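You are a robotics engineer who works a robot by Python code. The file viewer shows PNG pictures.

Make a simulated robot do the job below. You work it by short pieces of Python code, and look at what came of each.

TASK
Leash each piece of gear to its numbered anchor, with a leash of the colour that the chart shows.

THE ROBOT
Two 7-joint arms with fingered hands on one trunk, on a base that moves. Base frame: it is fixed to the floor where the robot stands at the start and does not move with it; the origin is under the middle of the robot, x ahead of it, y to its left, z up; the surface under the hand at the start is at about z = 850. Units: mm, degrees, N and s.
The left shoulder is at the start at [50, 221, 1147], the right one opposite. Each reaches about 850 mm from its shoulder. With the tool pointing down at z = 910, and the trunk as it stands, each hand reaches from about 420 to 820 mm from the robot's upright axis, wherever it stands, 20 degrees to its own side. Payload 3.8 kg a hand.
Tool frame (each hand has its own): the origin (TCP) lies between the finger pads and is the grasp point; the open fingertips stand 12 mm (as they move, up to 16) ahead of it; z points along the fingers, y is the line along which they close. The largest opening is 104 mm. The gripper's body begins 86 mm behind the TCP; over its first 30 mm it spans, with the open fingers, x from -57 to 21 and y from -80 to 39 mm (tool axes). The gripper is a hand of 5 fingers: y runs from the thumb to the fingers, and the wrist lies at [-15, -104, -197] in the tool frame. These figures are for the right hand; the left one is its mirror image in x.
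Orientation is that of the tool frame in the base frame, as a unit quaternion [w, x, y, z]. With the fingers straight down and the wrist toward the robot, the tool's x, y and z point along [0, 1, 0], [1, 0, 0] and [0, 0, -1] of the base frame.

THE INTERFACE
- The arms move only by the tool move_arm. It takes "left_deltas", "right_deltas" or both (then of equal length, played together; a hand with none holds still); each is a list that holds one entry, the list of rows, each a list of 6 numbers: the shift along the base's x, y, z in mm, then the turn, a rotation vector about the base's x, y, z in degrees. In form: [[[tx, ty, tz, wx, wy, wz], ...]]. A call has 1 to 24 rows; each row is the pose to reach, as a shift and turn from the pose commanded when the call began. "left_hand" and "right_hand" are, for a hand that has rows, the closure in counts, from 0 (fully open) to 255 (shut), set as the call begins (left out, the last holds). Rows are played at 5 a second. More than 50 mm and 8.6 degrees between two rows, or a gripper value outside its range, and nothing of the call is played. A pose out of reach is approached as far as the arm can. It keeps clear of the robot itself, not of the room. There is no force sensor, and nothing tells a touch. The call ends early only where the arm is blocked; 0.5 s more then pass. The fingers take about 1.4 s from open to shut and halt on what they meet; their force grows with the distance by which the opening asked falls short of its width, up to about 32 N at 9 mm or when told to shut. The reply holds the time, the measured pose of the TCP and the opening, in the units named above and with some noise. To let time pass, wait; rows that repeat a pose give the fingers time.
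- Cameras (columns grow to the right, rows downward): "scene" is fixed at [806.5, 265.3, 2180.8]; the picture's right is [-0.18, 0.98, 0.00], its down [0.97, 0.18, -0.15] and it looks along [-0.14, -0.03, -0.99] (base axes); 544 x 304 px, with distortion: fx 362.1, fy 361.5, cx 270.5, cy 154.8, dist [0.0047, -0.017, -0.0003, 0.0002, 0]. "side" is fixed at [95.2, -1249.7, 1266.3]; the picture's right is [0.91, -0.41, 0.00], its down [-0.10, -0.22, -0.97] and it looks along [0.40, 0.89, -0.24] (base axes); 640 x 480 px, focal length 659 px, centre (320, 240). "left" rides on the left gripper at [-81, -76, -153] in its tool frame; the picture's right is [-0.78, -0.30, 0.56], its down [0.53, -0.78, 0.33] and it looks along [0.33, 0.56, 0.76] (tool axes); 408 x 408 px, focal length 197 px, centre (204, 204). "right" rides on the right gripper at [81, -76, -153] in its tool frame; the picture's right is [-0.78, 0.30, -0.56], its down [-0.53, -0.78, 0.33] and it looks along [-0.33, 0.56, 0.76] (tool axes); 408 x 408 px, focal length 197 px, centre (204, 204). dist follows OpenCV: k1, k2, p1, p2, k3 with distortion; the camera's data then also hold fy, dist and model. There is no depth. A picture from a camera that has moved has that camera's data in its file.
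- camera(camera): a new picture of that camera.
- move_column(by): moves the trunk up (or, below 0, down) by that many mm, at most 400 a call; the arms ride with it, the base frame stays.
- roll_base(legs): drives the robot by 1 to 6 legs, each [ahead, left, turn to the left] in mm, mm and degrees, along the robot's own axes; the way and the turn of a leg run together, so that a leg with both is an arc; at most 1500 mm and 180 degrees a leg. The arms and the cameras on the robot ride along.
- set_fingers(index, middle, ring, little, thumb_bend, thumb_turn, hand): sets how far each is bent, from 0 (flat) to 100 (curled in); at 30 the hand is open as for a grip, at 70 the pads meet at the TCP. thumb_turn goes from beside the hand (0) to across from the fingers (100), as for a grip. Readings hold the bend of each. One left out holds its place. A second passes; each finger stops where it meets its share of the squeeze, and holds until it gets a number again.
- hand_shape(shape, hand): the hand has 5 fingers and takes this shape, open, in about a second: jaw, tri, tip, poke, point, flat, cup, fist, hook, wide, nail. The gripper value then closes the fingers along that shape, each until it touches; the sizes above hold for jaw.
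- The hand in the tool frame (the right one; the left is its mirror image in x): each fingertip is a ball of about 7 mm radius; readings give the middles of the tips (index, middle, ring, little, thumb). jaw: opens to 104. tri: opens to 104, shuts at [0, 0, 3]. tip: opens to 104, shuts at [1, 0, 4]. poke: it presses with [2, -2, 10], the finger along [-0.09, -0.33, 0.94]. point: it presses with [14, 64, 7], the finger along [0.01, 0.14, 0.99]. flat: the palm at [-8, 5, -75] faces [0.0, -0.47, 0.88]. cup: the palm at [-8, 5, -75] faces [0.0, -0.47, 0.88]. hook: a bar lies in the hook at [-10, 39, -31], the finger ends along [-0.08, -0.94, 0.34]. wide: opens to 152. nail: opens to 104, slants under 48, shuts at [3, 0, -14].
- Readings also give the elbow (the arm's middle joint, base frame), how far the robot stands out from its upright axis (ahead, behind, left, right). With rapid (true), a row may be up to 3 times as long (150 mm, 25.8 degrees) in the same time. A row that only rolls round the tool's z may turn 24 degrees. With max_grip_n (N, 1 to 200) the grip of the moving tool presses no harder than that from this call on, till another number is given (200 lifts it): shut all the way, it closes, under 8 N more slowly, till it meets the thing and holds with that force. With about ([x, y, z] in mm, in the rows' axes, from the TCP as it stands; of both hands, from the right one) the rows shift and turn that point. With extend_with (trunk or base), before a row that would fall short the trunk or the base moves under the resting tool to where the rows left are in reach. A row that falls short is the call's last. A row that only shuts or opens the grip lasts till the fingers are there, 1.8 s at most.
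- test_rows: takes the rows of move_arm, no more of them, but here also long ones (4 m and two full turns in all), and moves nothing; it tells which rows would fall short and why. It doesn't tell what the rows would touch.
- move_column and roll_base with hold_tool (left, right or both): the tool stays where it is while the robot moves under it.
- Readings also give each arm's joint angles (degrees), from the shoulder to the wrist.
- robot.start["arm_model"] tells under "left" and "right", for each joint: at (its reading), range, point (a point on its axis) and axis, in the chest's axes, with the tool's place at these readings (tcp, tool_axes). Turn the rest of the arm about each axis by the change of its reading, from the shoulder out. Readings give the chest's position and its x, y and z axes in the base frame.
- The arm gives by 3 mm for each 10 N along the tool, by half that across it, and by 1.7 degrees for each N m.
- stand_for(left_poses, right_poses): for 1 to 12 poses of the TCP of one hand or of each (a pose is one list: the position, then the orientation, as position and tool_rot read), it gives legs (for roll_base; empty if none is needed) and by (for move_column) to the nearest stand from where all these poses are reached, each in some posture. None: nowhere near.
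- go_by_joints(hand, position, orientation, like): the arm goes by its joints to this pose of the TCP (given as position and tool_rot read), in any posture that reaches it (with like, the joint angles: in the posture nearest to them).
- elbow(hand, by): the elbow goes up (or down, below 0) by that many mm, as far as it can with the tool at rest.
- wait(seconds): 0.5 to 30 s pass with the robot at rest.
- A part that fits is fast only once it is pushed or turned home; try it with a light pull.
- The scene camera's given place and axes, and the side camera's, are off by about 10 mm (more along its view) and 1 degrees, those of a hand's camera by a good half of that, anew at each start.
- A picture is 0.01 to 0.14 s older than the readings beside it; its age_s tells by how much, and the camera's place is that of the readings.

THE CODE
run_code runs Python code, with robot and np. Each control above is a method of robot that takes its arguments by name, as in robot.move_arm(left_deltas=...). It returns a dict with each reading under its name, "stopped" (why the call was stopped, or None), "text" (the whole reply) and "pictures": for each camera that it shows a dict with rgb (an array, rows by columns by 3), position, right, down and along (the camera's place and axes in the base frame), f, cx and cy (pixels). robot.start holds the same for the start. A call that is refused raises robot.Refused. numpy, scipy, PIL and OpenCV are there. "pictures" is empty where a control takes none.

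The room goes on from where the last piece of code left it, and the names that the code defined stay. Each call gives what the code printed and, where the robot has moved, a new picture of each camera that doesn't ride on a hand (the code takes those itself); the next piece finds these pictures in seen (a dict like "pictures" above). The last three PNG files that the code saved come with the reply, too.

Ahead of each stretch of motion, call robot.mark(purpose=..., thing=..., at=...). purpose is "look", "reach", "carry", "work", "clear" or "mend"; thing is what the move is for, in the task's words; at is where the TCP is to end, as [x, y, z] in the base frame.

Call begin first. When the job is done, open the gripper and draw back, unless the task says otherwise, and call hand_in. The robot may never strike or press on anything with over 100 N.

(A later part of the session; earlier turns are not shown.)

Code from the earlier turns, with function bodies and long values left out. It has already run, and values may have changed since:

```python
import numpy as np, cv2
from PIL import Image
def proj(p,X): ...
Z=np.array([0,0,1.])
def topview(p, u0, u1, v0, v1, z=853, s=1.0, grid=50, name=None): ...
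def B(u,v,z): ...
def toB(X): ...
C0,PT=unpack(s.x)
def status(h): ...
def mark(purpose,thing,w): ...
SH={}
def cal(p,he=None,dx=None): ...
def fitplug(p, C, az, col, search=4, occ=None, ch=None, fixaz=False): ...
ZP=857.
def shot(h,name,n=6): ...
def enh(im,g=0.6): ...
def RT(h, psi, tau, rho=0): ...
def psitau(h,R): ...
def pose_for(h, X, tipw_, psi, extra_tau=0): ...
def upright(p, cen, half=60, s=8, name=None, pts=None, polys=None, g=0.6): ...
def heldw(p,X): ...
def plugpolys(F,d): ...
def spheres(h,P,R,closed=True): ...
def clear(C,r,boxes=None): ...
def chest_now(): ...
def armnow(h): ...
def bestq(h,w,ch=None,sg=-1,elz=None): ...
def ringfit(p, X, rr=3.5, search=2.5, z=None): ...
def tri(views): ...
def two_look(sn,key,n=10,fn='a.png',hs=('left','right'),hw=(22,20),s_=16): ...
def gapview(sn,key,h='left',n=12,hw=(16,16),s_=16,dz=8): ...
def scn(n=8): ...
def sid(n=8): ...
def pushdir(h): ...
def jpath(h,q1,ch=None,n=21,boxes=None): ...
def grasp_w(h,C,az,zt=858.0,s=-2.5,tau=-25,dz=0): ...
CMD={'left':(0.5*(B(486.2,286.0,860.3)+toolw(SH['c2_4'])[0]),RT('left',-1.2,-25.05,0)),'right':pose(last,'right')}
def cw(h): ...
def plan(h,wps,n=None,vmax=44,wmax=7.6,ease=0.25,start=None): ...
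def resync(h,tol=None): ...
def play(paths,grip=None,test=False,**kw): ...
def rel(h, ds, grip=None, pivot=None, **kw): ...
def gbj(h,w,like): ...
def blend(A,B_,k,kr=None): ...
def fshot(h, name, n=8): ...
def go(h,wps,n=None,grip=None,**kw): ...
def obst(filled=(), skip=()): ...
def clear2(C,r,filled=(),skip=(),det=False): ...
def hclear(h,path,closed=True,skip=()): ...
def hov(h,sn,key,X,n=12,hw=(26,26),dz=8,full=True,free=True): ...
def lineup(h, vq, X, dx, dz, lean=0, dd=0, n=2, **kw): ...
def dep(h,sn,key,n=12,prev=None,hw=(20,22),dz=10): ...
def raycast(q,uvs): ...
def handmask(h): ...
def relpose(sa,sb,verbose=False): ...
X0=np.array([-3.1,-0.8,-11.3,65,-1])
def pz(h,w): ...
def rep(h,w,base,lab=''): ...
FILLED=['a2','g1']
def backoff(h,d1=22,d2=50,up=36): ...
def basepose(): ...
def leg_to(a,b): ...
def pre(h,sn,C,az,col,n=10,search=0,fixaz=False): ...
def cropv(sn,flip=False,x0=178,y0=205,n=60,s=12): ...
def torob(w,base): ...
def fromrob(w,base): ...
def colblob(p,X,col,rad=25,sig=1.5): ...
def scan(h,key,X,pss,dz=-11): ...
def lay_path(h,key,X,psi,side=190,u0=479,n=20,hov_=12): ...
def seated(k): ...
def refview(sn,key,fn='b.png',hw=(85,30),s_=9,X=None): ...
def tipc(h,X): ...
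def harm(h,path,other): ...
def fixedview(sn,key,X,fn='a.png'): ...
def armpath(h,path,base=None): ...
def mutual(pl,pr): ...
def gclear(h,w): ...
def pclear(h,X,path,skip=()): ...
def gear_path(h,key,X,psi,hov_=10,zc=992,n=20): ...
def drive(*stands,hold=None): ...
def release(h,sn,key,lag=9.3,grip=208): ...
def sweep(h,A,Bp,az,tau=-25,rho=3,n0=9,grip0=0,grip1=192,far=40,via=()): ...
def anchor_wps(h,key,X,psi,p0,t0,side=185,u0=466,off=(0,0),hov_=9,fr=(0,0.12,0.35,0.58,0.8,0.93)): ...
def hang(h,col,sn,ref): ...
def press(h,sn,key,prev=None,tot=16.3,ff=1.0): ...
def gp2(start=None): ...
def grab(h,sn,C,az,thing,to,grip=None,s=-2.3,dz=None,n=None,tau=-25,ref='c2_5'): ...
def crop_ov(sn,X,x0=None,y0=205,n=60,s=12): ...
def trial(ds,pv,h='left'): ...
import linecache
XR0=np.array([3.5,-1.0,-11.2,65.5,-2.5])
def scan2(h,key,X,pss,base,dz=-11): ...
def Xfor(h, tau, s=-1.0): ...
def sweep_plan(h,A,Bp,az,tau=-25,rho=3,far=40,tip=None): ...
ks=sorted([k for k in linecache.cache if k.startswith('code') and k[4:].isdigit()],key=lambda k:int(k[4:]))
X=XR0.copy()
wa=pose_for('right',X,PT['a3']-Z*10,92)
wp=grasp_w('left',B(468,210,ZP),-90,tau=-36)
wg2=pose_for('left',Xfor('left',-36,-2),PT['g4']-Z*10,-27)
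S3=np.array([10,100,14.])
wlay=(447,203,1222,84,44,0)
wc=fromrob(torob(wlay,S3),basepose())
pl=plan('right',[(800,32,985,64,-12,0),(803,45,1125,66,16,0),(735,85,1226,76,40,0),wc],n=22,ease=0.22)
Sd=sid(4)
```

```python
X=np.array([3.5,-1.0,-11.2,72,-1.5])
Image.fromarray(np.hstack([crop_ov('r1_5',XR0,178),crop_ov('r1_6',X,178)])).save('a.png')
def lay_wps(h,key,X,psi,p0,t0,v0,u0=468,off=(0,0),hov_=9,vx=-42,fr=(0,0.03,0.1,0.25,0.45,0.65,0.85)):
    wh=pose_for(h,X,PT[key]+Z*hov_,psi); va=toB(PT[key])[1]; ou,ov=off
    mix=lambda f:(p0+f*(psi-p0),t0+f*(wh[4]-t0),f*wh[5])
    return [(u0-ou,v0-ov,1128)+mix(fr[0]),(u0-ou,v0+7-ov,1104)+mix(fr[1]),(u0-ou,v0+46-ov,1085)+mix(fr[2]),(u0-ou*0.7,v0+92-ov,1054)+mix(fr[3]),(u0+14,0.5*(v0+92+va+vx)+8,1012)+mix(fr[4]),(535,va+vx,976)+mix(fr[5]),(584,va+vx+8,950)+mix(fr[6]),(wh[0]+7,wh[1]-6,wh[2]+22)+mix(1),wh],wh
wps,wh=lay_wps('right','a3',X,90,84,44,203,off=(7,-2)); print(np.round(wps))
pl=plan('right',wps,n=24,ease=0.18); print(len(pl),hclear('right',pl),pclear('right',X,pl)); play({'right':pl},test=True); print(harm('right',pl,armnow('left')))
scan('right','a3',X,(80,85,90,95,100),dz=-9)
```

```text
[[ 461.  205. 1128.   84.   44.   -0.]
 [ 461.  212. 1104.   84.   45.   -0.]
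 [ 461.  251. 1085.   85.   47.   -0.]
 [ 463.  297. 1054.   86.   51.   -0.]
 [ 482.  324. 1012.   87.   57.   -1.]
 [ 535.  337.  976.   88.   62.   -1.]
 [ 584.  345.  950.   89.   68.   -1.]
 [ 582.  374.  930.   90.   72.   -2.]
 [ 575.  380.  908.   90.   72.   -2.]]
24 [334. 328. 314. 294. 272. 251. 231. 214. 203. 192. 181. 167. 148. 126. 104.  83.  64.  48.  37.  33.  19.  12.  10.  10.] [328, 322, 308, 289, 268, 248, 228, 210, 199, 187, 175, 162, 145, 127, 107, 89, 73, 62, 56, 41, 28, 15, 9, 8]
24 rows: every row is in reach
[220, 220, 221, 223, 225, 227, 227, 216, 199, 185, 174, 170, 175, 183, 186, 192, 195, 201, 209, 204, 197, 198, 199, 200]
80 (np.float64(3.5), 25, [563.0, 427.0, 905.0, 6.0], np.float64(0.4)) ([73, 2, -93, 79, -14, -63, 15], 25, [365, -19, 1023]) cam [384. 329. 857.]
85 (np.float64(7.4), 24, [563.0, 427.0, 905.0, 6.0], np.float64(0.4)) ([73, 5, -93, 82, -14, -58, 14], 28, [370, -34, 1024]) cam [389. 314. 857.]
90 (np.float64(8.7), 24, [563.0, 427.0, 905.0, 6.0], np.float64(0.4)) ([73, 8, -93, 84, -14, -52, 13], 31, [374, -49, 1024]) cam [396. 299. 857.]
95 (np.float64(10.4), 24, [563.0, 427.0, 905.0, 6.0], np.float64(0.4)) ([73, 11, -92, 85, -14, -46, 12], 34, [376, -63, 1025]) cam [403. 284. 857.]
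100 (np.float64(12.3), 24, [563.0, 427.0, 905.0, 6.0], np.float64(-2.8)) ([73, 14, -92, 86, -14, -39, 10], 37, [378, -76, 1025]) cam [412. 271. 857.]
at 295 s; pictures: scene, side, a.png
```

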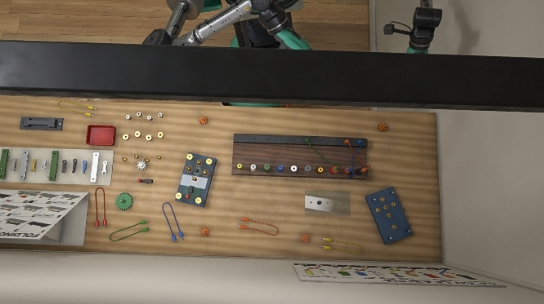

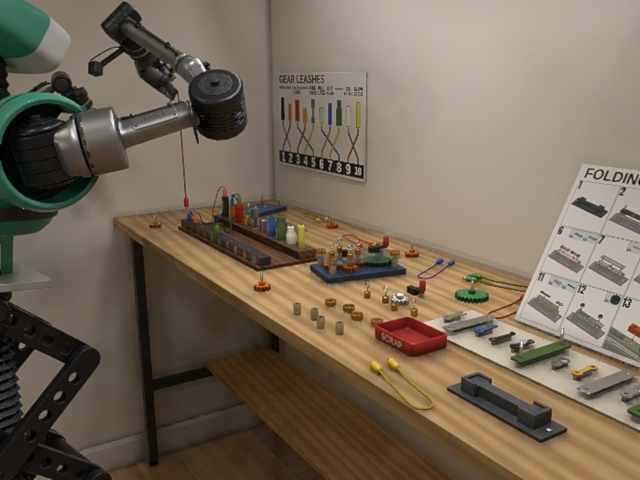

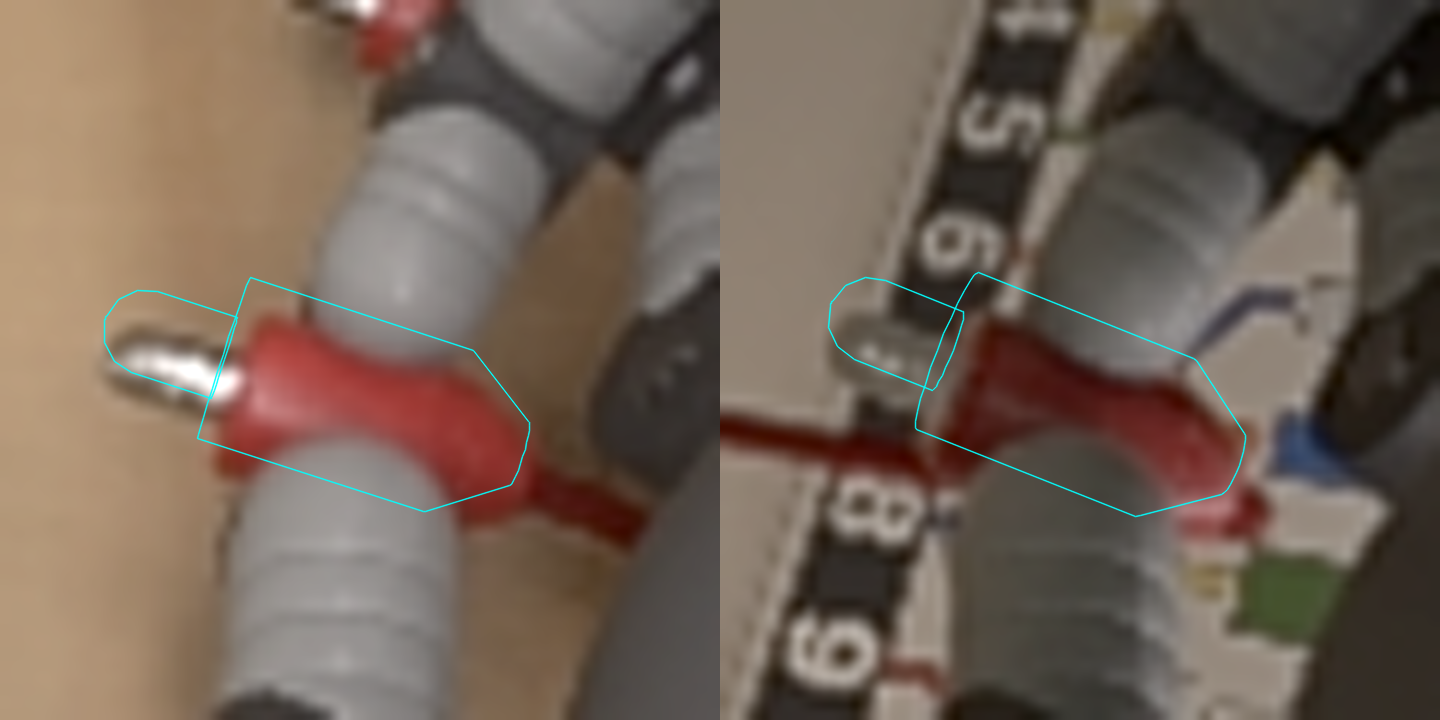

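```python
mark('carry','red leash, first plug to anchor 3',wh)
play({'right':pl}); status('right')
vq=hov('right','r1_7','a3',X,dz=14,full=False); refview('r1_7','a3',hw=(100,36),s_=8,X=X)
S=scn(12); Image.fromarray(enh(topview(S,420,720,120,500,860,2.6,50),0.8)).save('c.png')
```

```text
right t 300.2 pos [574.  378.3 907.4] psi,tau,roll [90.2 71.9 -1.5] w 4.7 tips [4.4, 7.4, -13.6] [2.0, -12.7, -14.4] el [ 387.  -47. 1060.] q [  81.    9. -100.   86.   -9.  -54.   18.]
r1_7 read-cmd [-0.4 -1.2  0. ]
tip-hole [-0.14 -0.39  9.03] w 4.7 [4.4, 7.4, -13.6] [2.0, -12.7, -14.4]
at 300 s; pictures: scene, side, a.png, b.png, c.png
```

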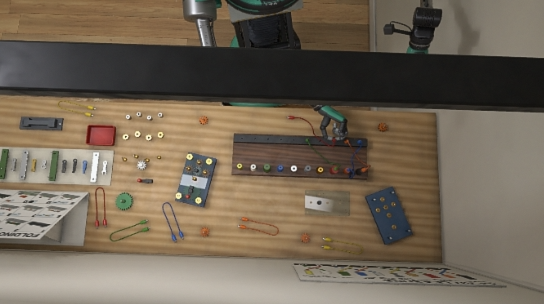

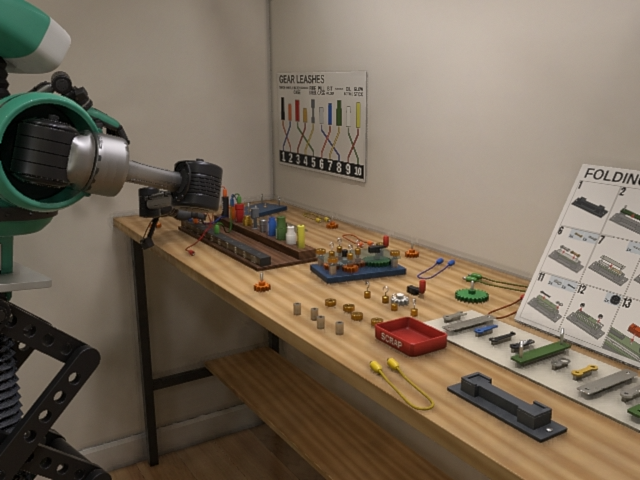

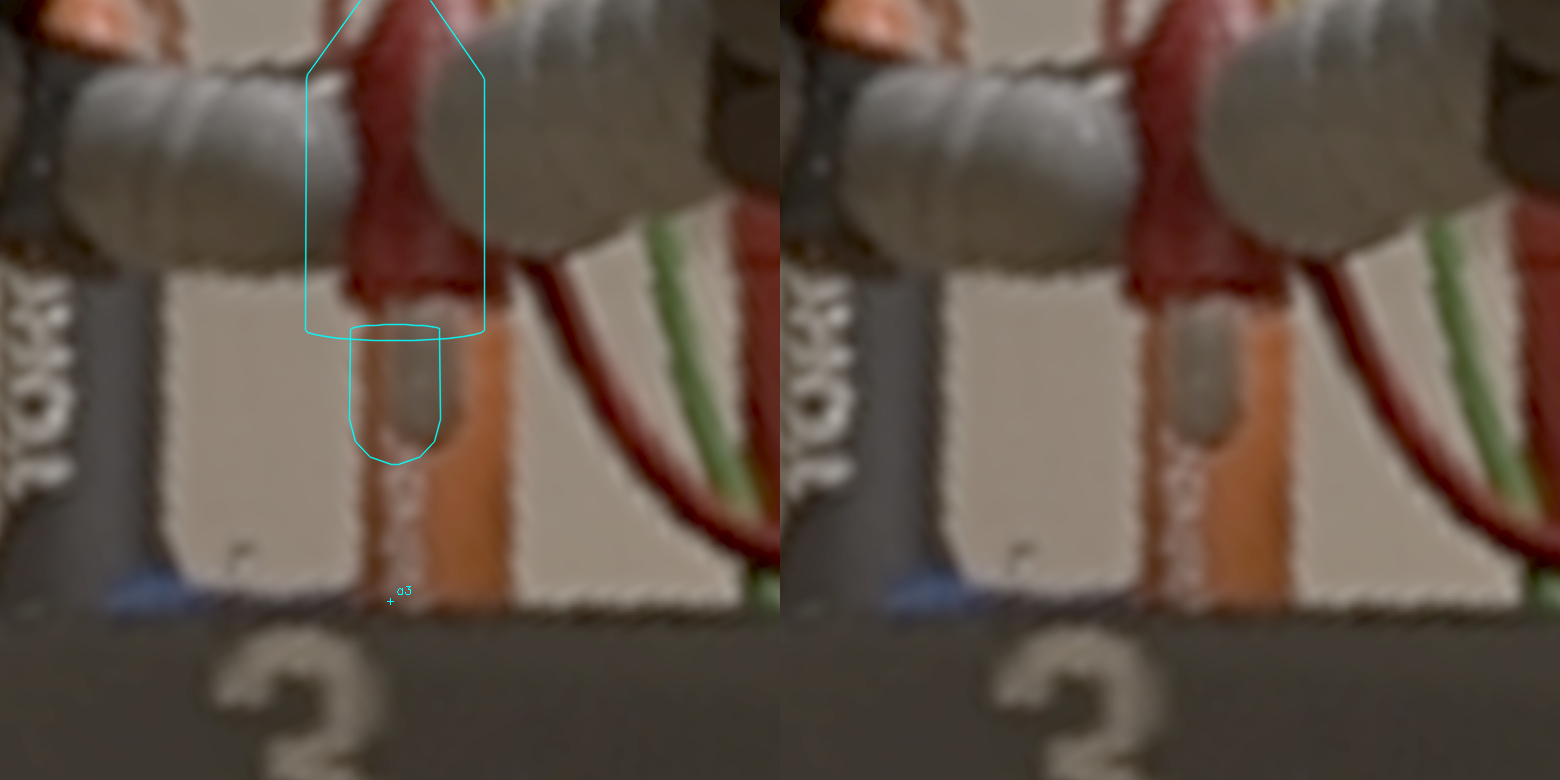

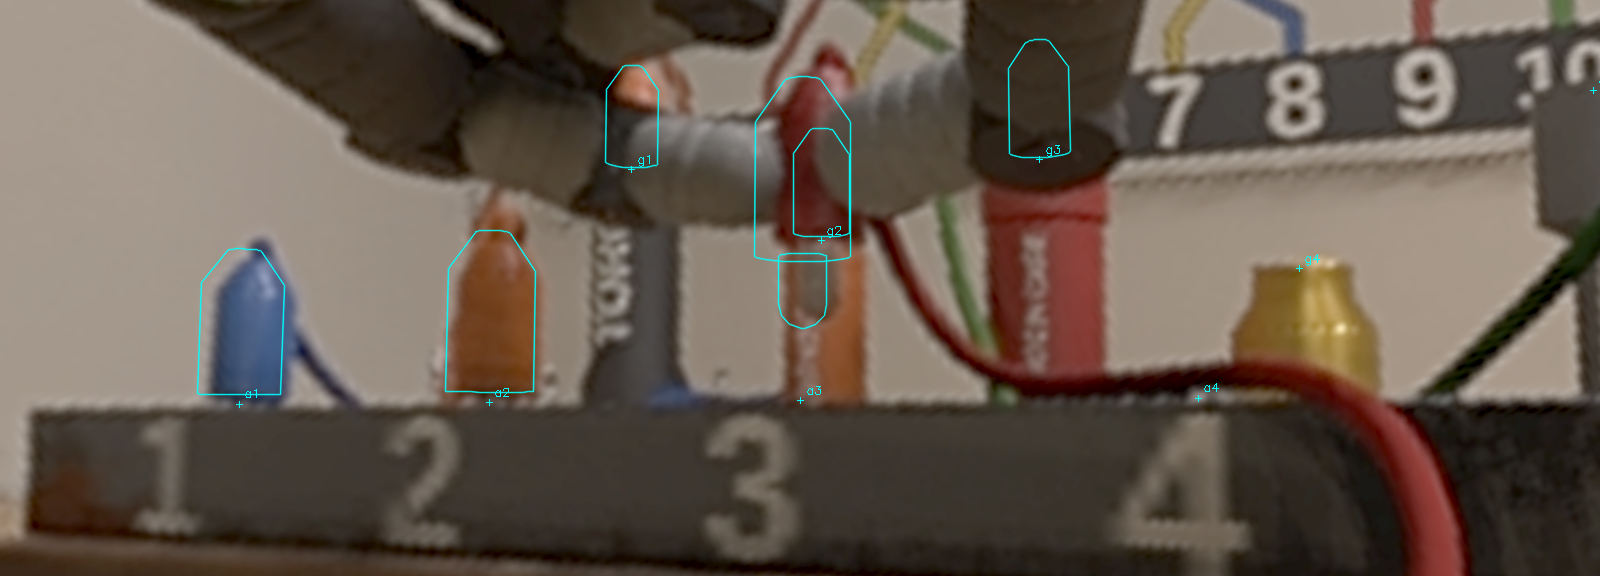

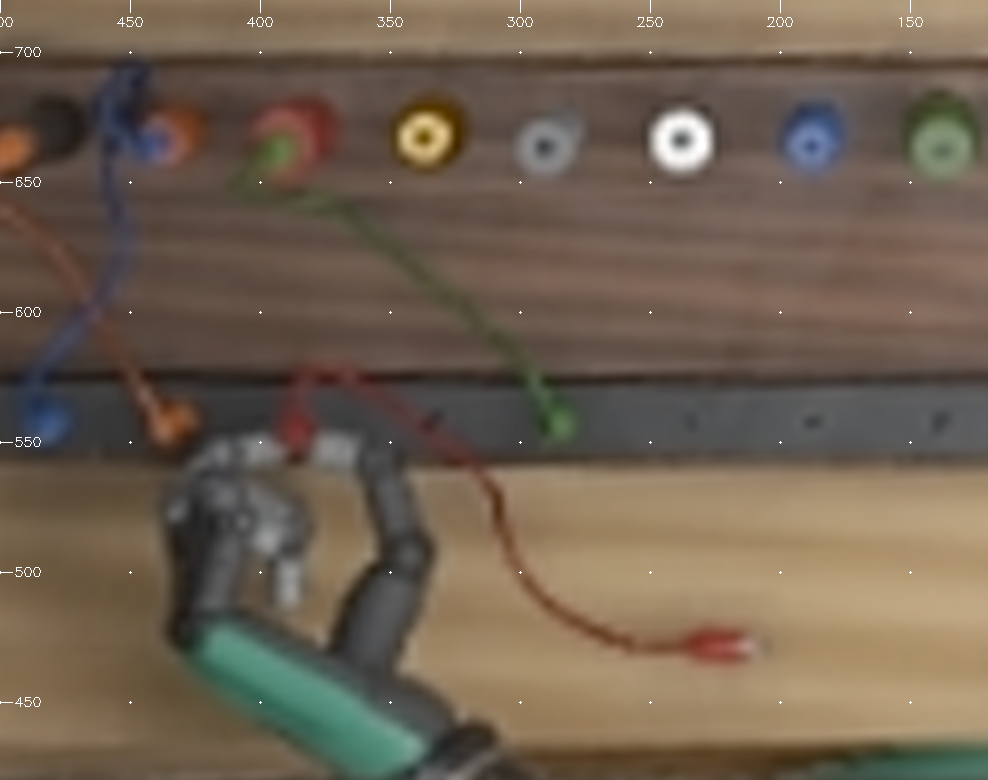

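```python
p2=shot('left','r1_7l',16); q2=cal(p2); print(toB(q2['position']).round(),proj(q2,PT['a3']))
pol=plugpolys(*heldw(SH['r1_7'],X))+[plugpolys(*seated(k))[0] for k in('a1','a2','a5')]
upright(q2,PT['a3']+Z*10,(80,45),9,'a.png',{k:PT[k] for k in('a1','a2','a3','a4','a5','a6')},pol);
```

```text
[ 311.  479. 1214.] [317.92 122.77]
at 300 s; pictures: a.png
```

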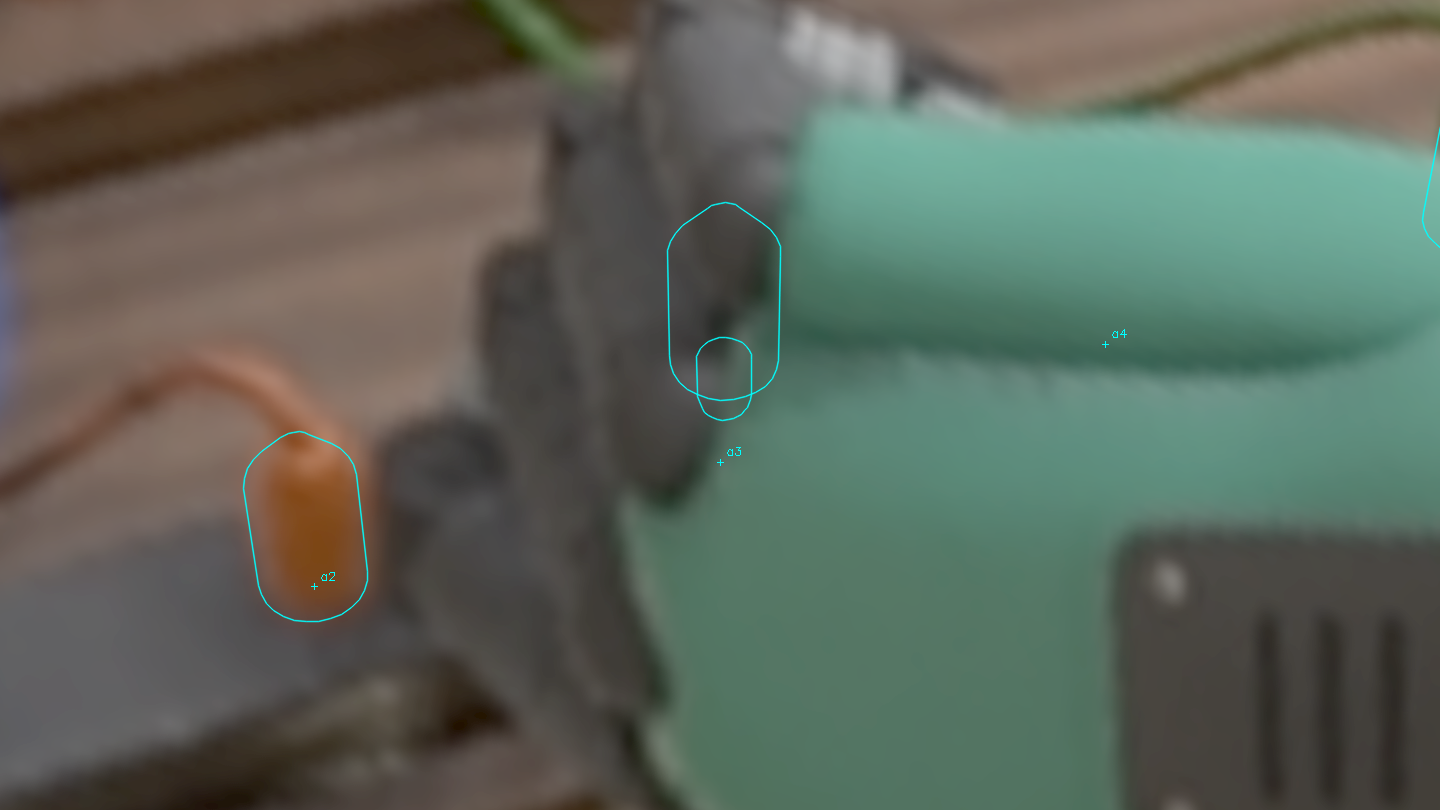

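```python
mark('work','red leash, plug into anchor 3',pose_for('right',X,PT['a3']-Z*8,90))
lineup('right',vq,X,-1.9,-12.9,-2,0.6,n=3,grip=255,max_grip_n=8)
im=dep('right','r1_8','a3',hw=(26,22))
refview('r1_8','a3',hw=(100,36),s_=8);
```

```text
r1_8 lag(read-cmd) [-0.1 -0.1  0.4] w 2.8 [4.0, 6.9, -12.5] [2.0, -12.7, -14.4]
at 301 s; pictures: scene, side, a.png, b.png
```

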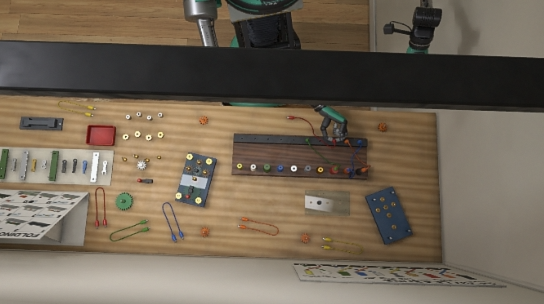

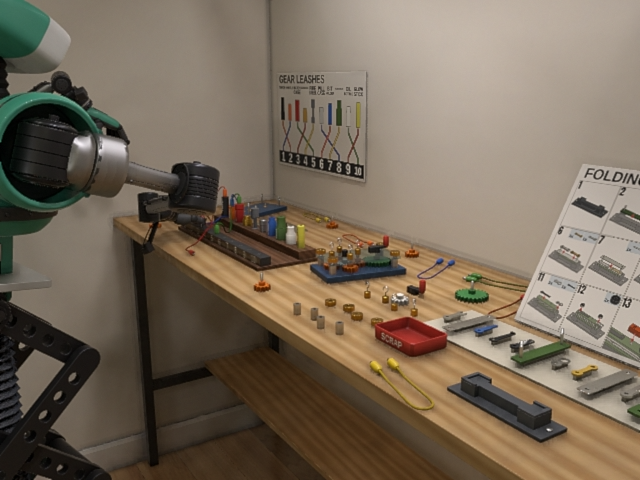

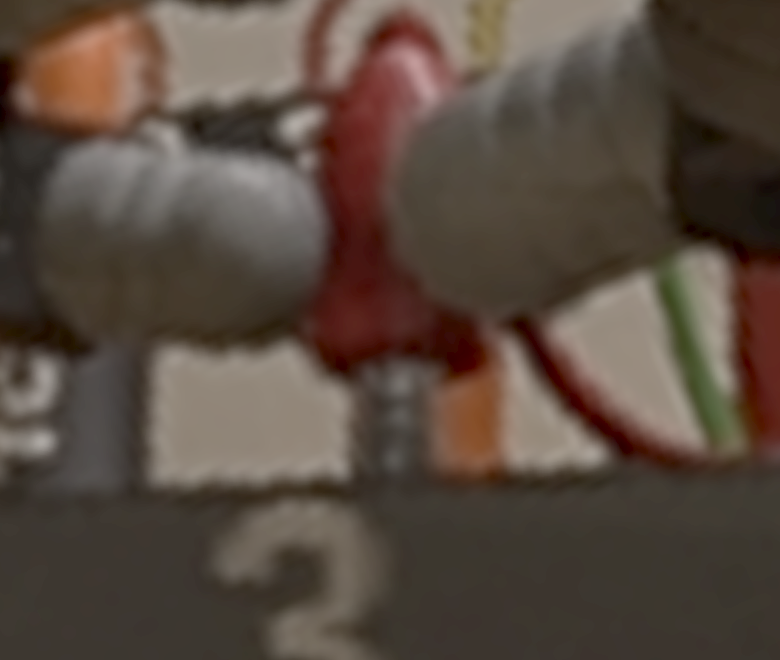

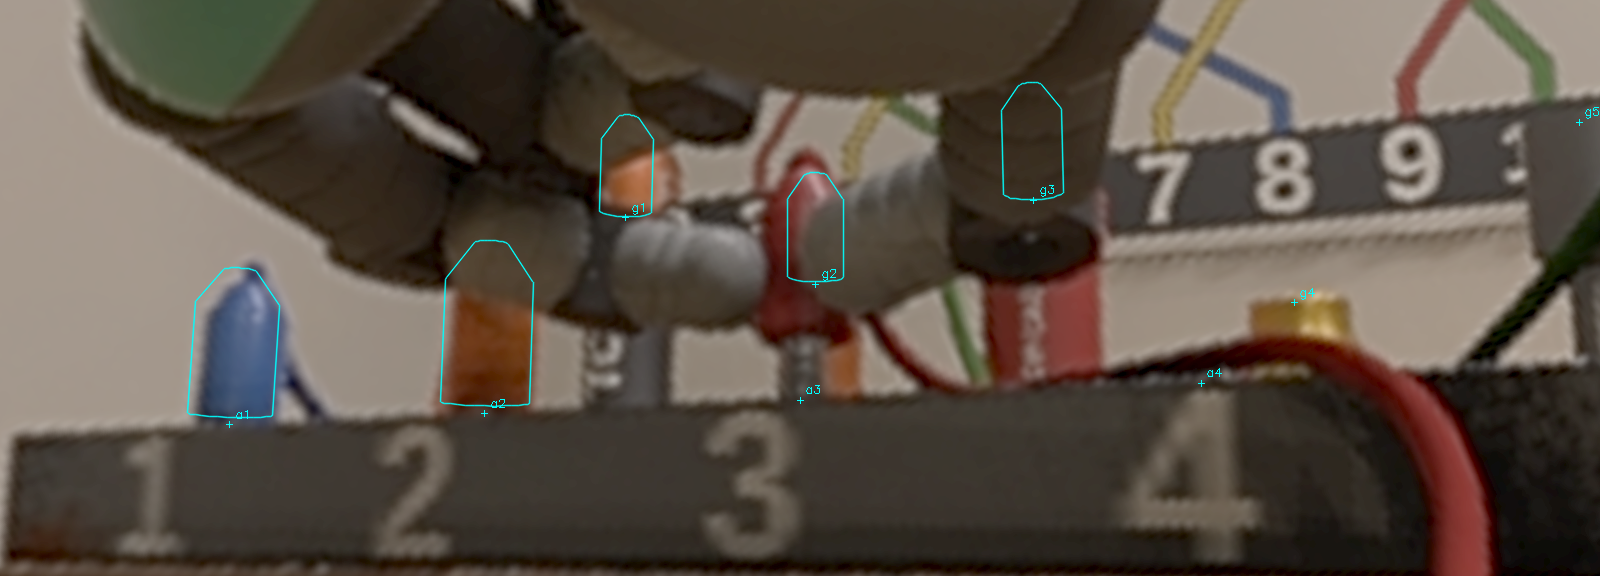

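```python
def press2(h,sn,key,prev=None,tot=16.3,ff=1.0,roll=6,hw=(26,22)):
    d=pushdir(h); P,R=CMD[h]; zh=toB(R[:,2])*[1,1,0]; zh/=np.linalg.norm(zh); sg=1 if h=='right' else -1
    pv=PT[key].copy(); pv[:2]=(P+R@X[:3])[:2]; pv[2]+=4
    rel(h,[tuple(d*[f*ff,f*ff,z*tot/16.5])+tuple(zh*sg*roll*r_) for z,f,r_ in zip((0.5,2,4.5,7.5,10.5,13.5,16.5),(0.5,2,3.5,5,6,6.5,7),(0,0.1,0.3,0.5,0.7,0.85,1))],pivot=pv,grip=255,max_grip_n=200)
    im=dep(h,sn,key,prev=prev,hw=hw); print('camera below top %.1f'%(PT[key][2]-cal(SH[sn])['position'][2]),'roll',round(cw(h)[5],1)); return im
im=press2('right','r1_9','a3',prev=im)
```

```text
r1_9 lag(read-cmd) [-1.2 -0.6  6.3] w 0.9 [4.0, 6.9, -12.5] [-1.6, -12.3, -15.4]
camera below top 34.0 roll -5.7
at 303 s; pictures: scene, side, a.png
```

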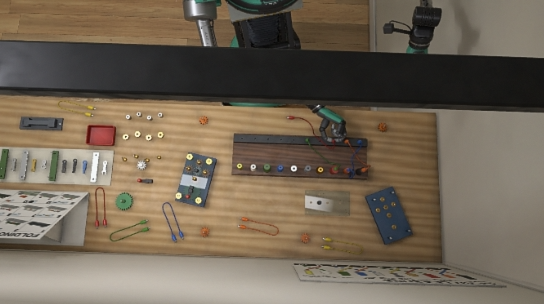

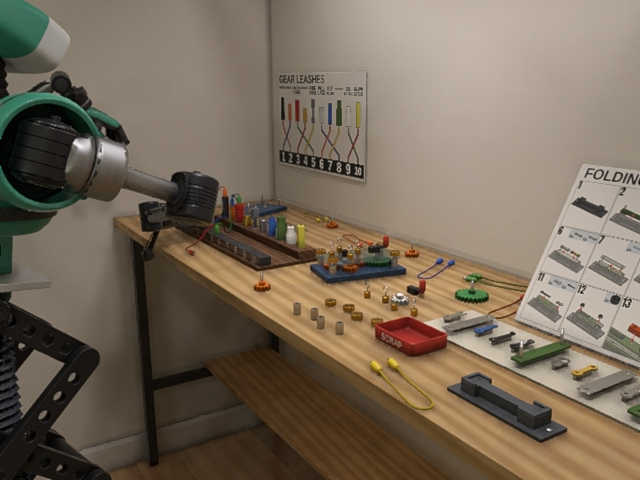

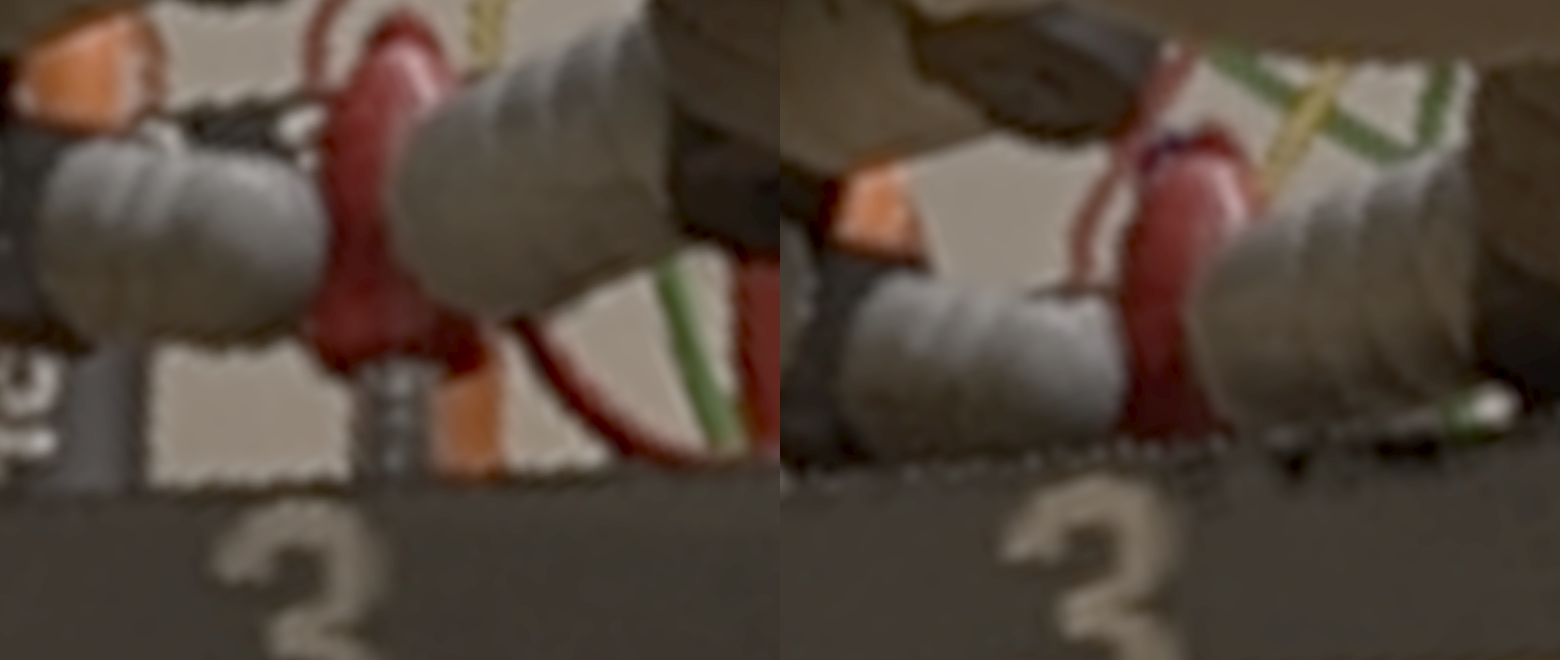

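```python
def release2(h,sn,key,lag=8.5,roll=6,grip=208,prev=None):
    d=pushdir(h); P,R=CMD[h]; zh=toB(R[:,2])*[1,1,0]; zh/=np.linalg.norm(zh); sg=1 if h=='right' else -1
    pv=P+R@X[:3]-Z*4
    rel(h,[tuple(-d*[2,2,lag*0.55])+tuple(-zh*sg*roll*0.5),tuple(-d*[5,5,lag])+tuple(-zh*sg*roll)],pivot=pv); rel(h,[(0,0,0)],grip=grip)
    im=dep(h,sn,key,prev=prev,hw=(26,22))
    if key not in FILLED: FILLED.append(key)
    return im
mark('clear','red leash, plug in anchor 3',(520,360,935))
im=release2('right','r1_10','a3',lag=9.3,prev=im); refview('r1_10','a3',hw=(100,36),s_=8);
```

```text
r1_10 lag(read-cmd) [-1.2  0.5  0.5] w 20.3 [3.5, 17.2, -13.0] [2.2, -17.7, -15.6]
at 305 s; pictures: scene, side, a.png, b.png
```

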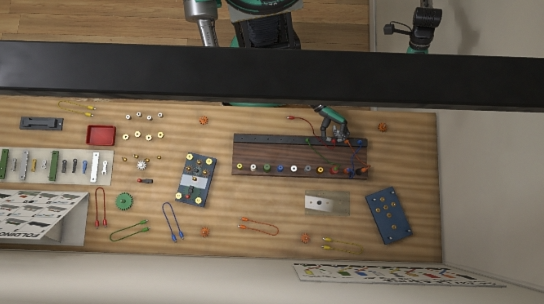

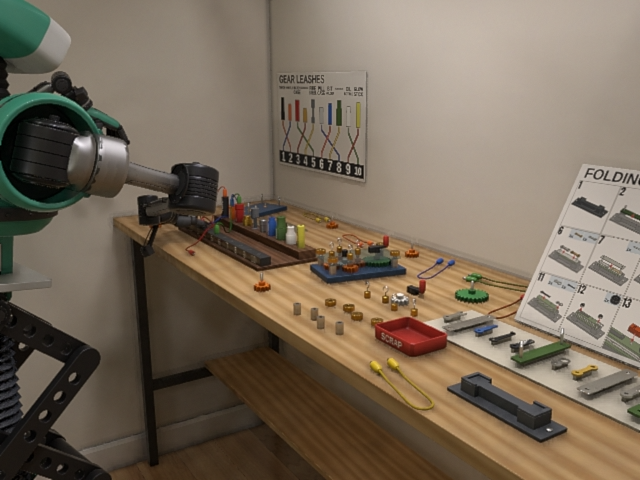

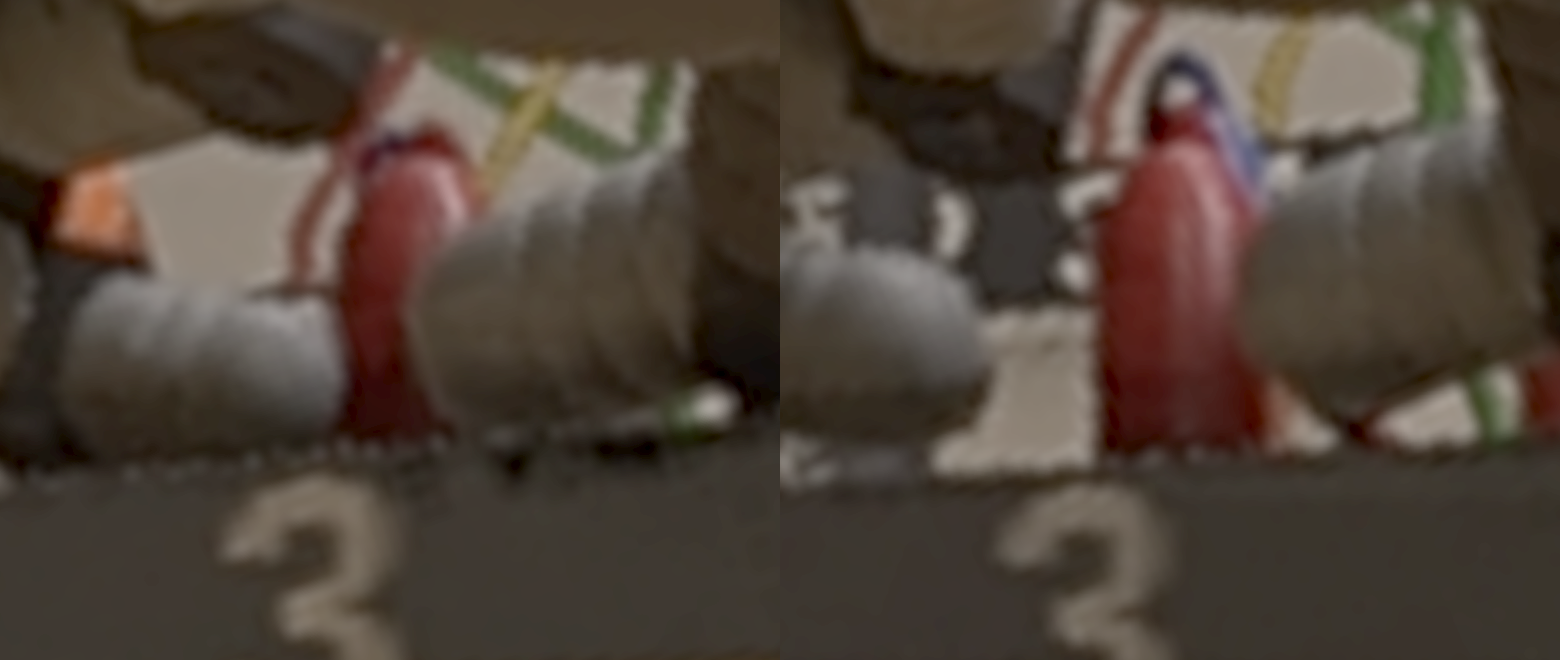

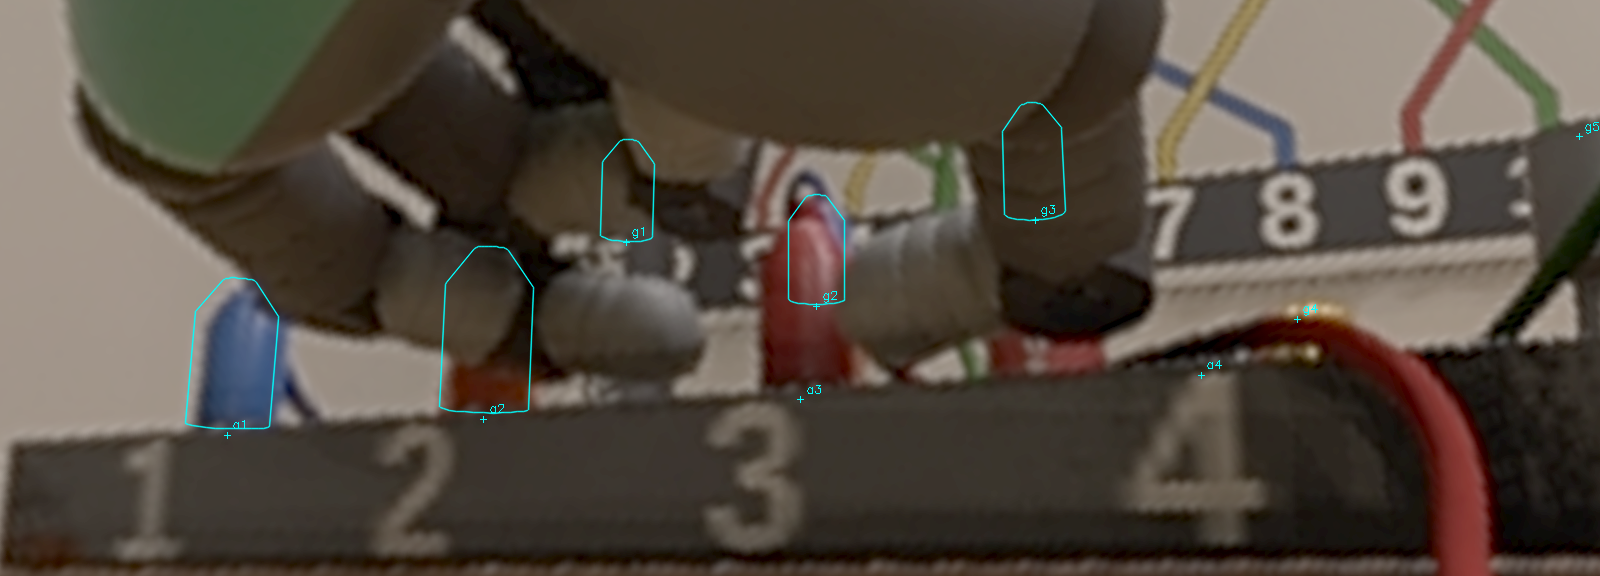

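```python
S=scn(12); C,az,e=fitplug(S,B(471,224,857),-90,'r',search=3); print(toB(C).round(1),az,e)
for tau in(-25,-33,-36,-40):
    w=grasp_w('left',C,az,s=-2,tau=tau); P_,R_=B(*w[:3]),RT('left',*w[3:]); C_,r_=spheres('left',P_,R_); lo=toB(C_)[:,2]-r_-851
    print(tau,gclear('left',w),'table',lo[[14,15,16,17,18,19]].round(),'little tip',toB(P_+R_@np.array([36,-9,-62])).round())
b0=basepose(); wpk=fromrob((430,-250,1070,45,10,0),b0); print(np.round(wpk)); rep('right',wpk,tuple(b0))
pr=plan('right',backoff('right')+[(490,290,1000,82,50,0),(480,110,1055,68,25,0),wpk],ease=0.2,n=22)
wp=grasp_w('left',C,az,s=-2,tau=-36,dz=16); print(np.round(wp))
plL=plan('left',[(420,450,1040,2,-12,0),(wp[0]-8,wp[1]+30,wp[2]+60,wp[3],-32,0),wp],n=15,ease=0.25); plL=[CMD['left']]*9+plL
print(len(pr),len(plL),hclear('right',pr),hclear('left',plL)); print(mutual(plL,pr)); play({'left':plL,'right':pr},test=True)
```

```text
[469.2 223.4 857. ] -93.90638387615093 0.011041808886464851
-25 (np.float64(20.9), 26, [517.0, 232.0, 883.0]) table [ 9.  8.  7. 20. 17. 15.] little tip [464. 281. 885.]
-33 (np.float64(20.6), 26, [517.0, 235.0, 882.0]) table [ 6.  3. -1. 16. 11.  7.] little tip [465. 284. 877.]
-36 (np.float64(20.5), 26, [517.0, 236.0, 881.0]) table [ 5.  0. -4. 15.  9.  4.] little tip [465. 285. 874.]
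-40 (np.float64(19.9), 26, [518.0, 238.0, 880.0]) table [ 3. -2. -7. 13.  6. -0.] little tip [465. 286. 870.]
[ 489.  -38. 1070.   59.   10.    0.]
 (np.float64(11.994251641403368), np.float64(101.71680258228083), np.float64(13.799999999999999)) r q[44, 59, -3, 128, 80, -97, -4] m16 el[284, -315, 1040] wr[419, -118, 1267] | q[44, 42, 3, 128, -111, 111, 172] m0 el[308, -255, 989] wr[419, -118, 1267]
[469. 219. 861.  -4. -36.   0.]
22 24 [ -3.   2.  15.  34.  57.  78.  96. 109. 118. 130. 145. 161. 179. 187. 192. 196. 199. 200. 195. 192. 192. 191.] [143. 143. 143. 143. 143. 143. 143. 143. 143. 145. 155. 173. 190. 177. 162. 147. 132. 116.  89.  65.  50.  28.  15.  12.]
[207, 202, 191, 176, 163, 170, 187, 205, 218, 230, 239, 239, 236, 234, 234, 236, 241, 249, 256, 255, 250, 248, 248, 248]
24 rows: every row is in reach
at 305 s; pictures: scene, side
```

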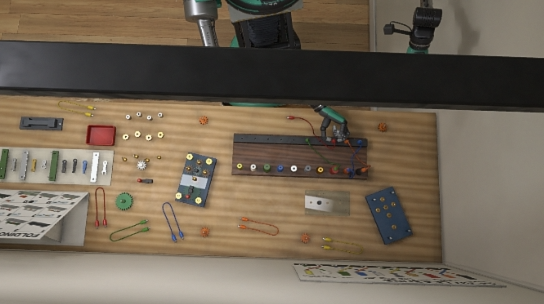

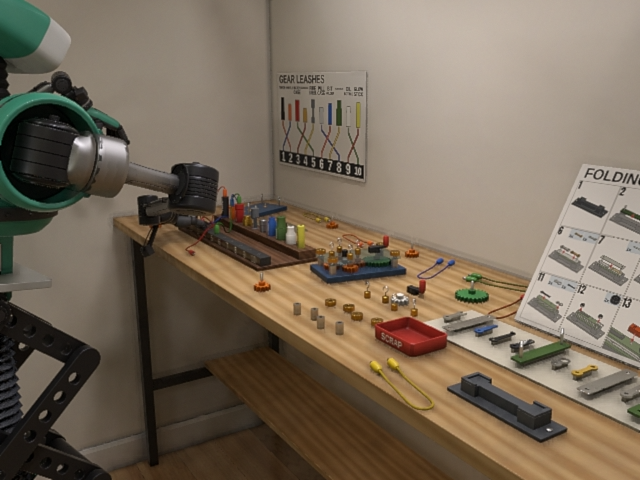

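```python
wpk=fromrob((470,-260,1070,42,8,0),b0)
pr=plan('right',backoff('right')+[(490,290,1000,82,50,0),(495,110,1055,68,25,0),wpk],ease=0.2,n=22)
az=-92; wp=grasp_w('left',C,az,s=-2,tau=-33,dz=16)
plL=plan('left',[(420,450,1040,2,-12,0),(wp[0]-8,wp[1]+30,wp[2]+60,wp[3],-30,0),wp],n=15,ease=0.25); plL=[CMD['left']]*9+plL
assert play({'left':plL,'right':pr},test=True)
mark('reach','red leash, second plug',wp)
play({'left':plL,'right':pr},grip={'left':198}); status('left'); status('right')
C,az=pre('left','r2_0',C,az,'r')
```

```text
24 rows: every row is in reach
left t 311.2 pos [467.3 220.  859.3] psi,tau,roll [ -1.7 -32.9   0.3] w 22.3 tips [-1.6, 18.6, -13.1] [-2.3, -20.8, -14.5] el [ 96. 505. 932.] q [ 33.  34. -38. 116.  47. -62.  44.]
right t 311.2 pos [ 528.5  -39.5 1070.6] psi,tau,roll [55.8  8.1  0.2] w 19.7 tips [3.5, 17.2, -13.0] [2.0, -17.0, -14.2] el [ 262. -353. 1142.] q [ 82.  78. -51. 119.  92. -74.  -3.]
r2_0 read-cmd [-2.6  0.7 -1.8]
plug [472.7 222.7 857. ] -91.2 rms 0.047 tips [487.4 224.8 872.3] [448.  226.2 873.9]
at 311 s; pictures: scene, side, a.png
```

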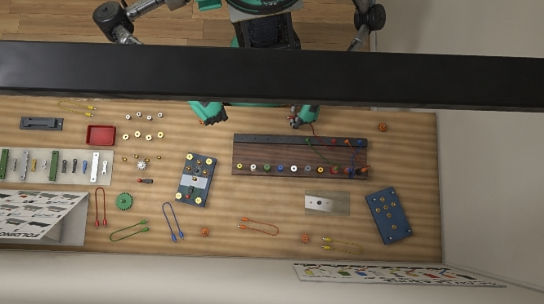

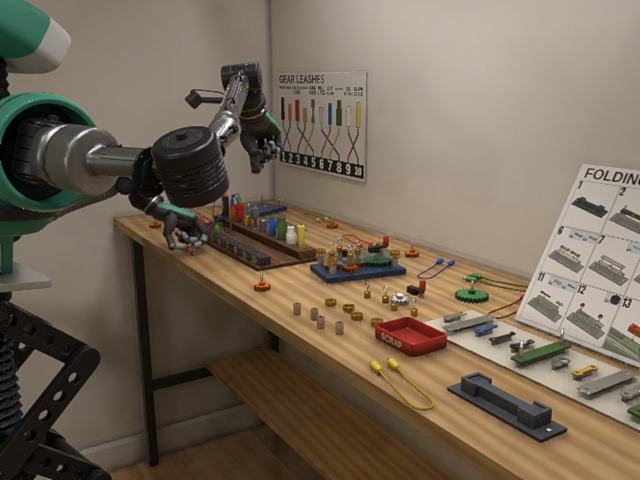

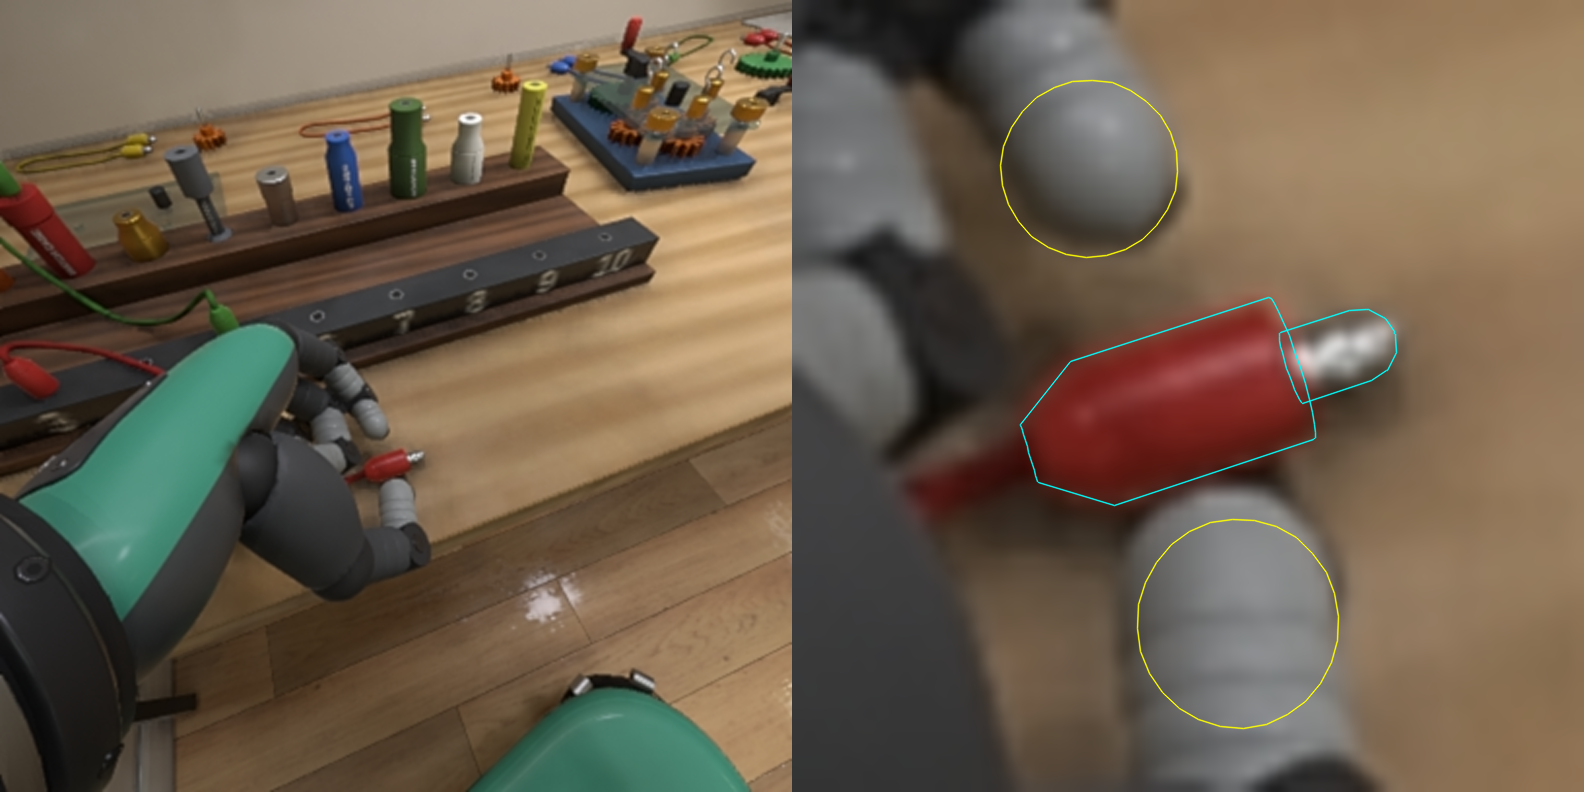

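```python
p=fshot('left','r2_0',10); p=fshot('left','r2_0',10)
C,az=pre('left','r2_0',C,az,'r')
Xe=Xfor('left',-33,-2.2); wg=pose_for('left',Xe,PT['g4']+Z*10,-27)
X=grab('left','r2_1',C,az,'red leash, second plug to the compass',wg,s=-2.0,tau=-33,dz=0.4)
Image.fromarray(np.hstack([crop_ov('c2_5',X0),crop_ov('r2_1',Xe)])).save('b.png')
```

```text
r2_0 read-cmd [-1.8  0.5 -1.2]
r2_0 read-cmd [-1.3  0.3 -0.9]
r2_0 read-cmd [-0.9  0.2 -0.6]
plug [471.  223.2 857. ] -91.1 rms 0.048 tips [486.2 225.1 871.4] [446.8 226.5 873.2]
left t 312.1 pos [472.7 218.9 846.2] psi,tau,roll [ -1.3 -33.2  -0.2] w 22.3 tips [-1.6, 18.6, -13.1] [-2.3, -20.8, -14.5] el [ 92. 500. 926.] q [ 32.  34. -39. 113.  46. -59.  43.]
left t 313.6 pos [472.7 219.1 846.2] psi,tau,roll [ -1.2 -33.3  -0.2] w 5.7 tips [-4.1, 7.7, -13.0] [-3.5, -12.3, -14.3] el [ 92. 500. 926.] q [ 32.  34. -39. 113.  46. -59.  43.]
expected in hand [ -2.9  -0.3 -11.9]
left t 314.9 pos [472.1 220.2 873.5] psi,tau,roll [ -1.2 -33.1  -0.2] w 4.3 tips [-4.1, 7.7, -13.0] [-2.0, -13.1, -14.5] el [ 98. 506. 933.] q [ 34.  34. -38. 116.  47. -63.  45.]
r2_1 read-cmd [ 0.6  0.9 -0.1]
r2_1 C [-0.1 -0.3 -6.4] al,be [55.3 -2.5] ball [-12.4  -1.    2.1] uv [216.47 235.07] [200.96 239.06] rms 0.070 w 4.3
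at 315 s; pictures: scene, side, a.png, b.png
```

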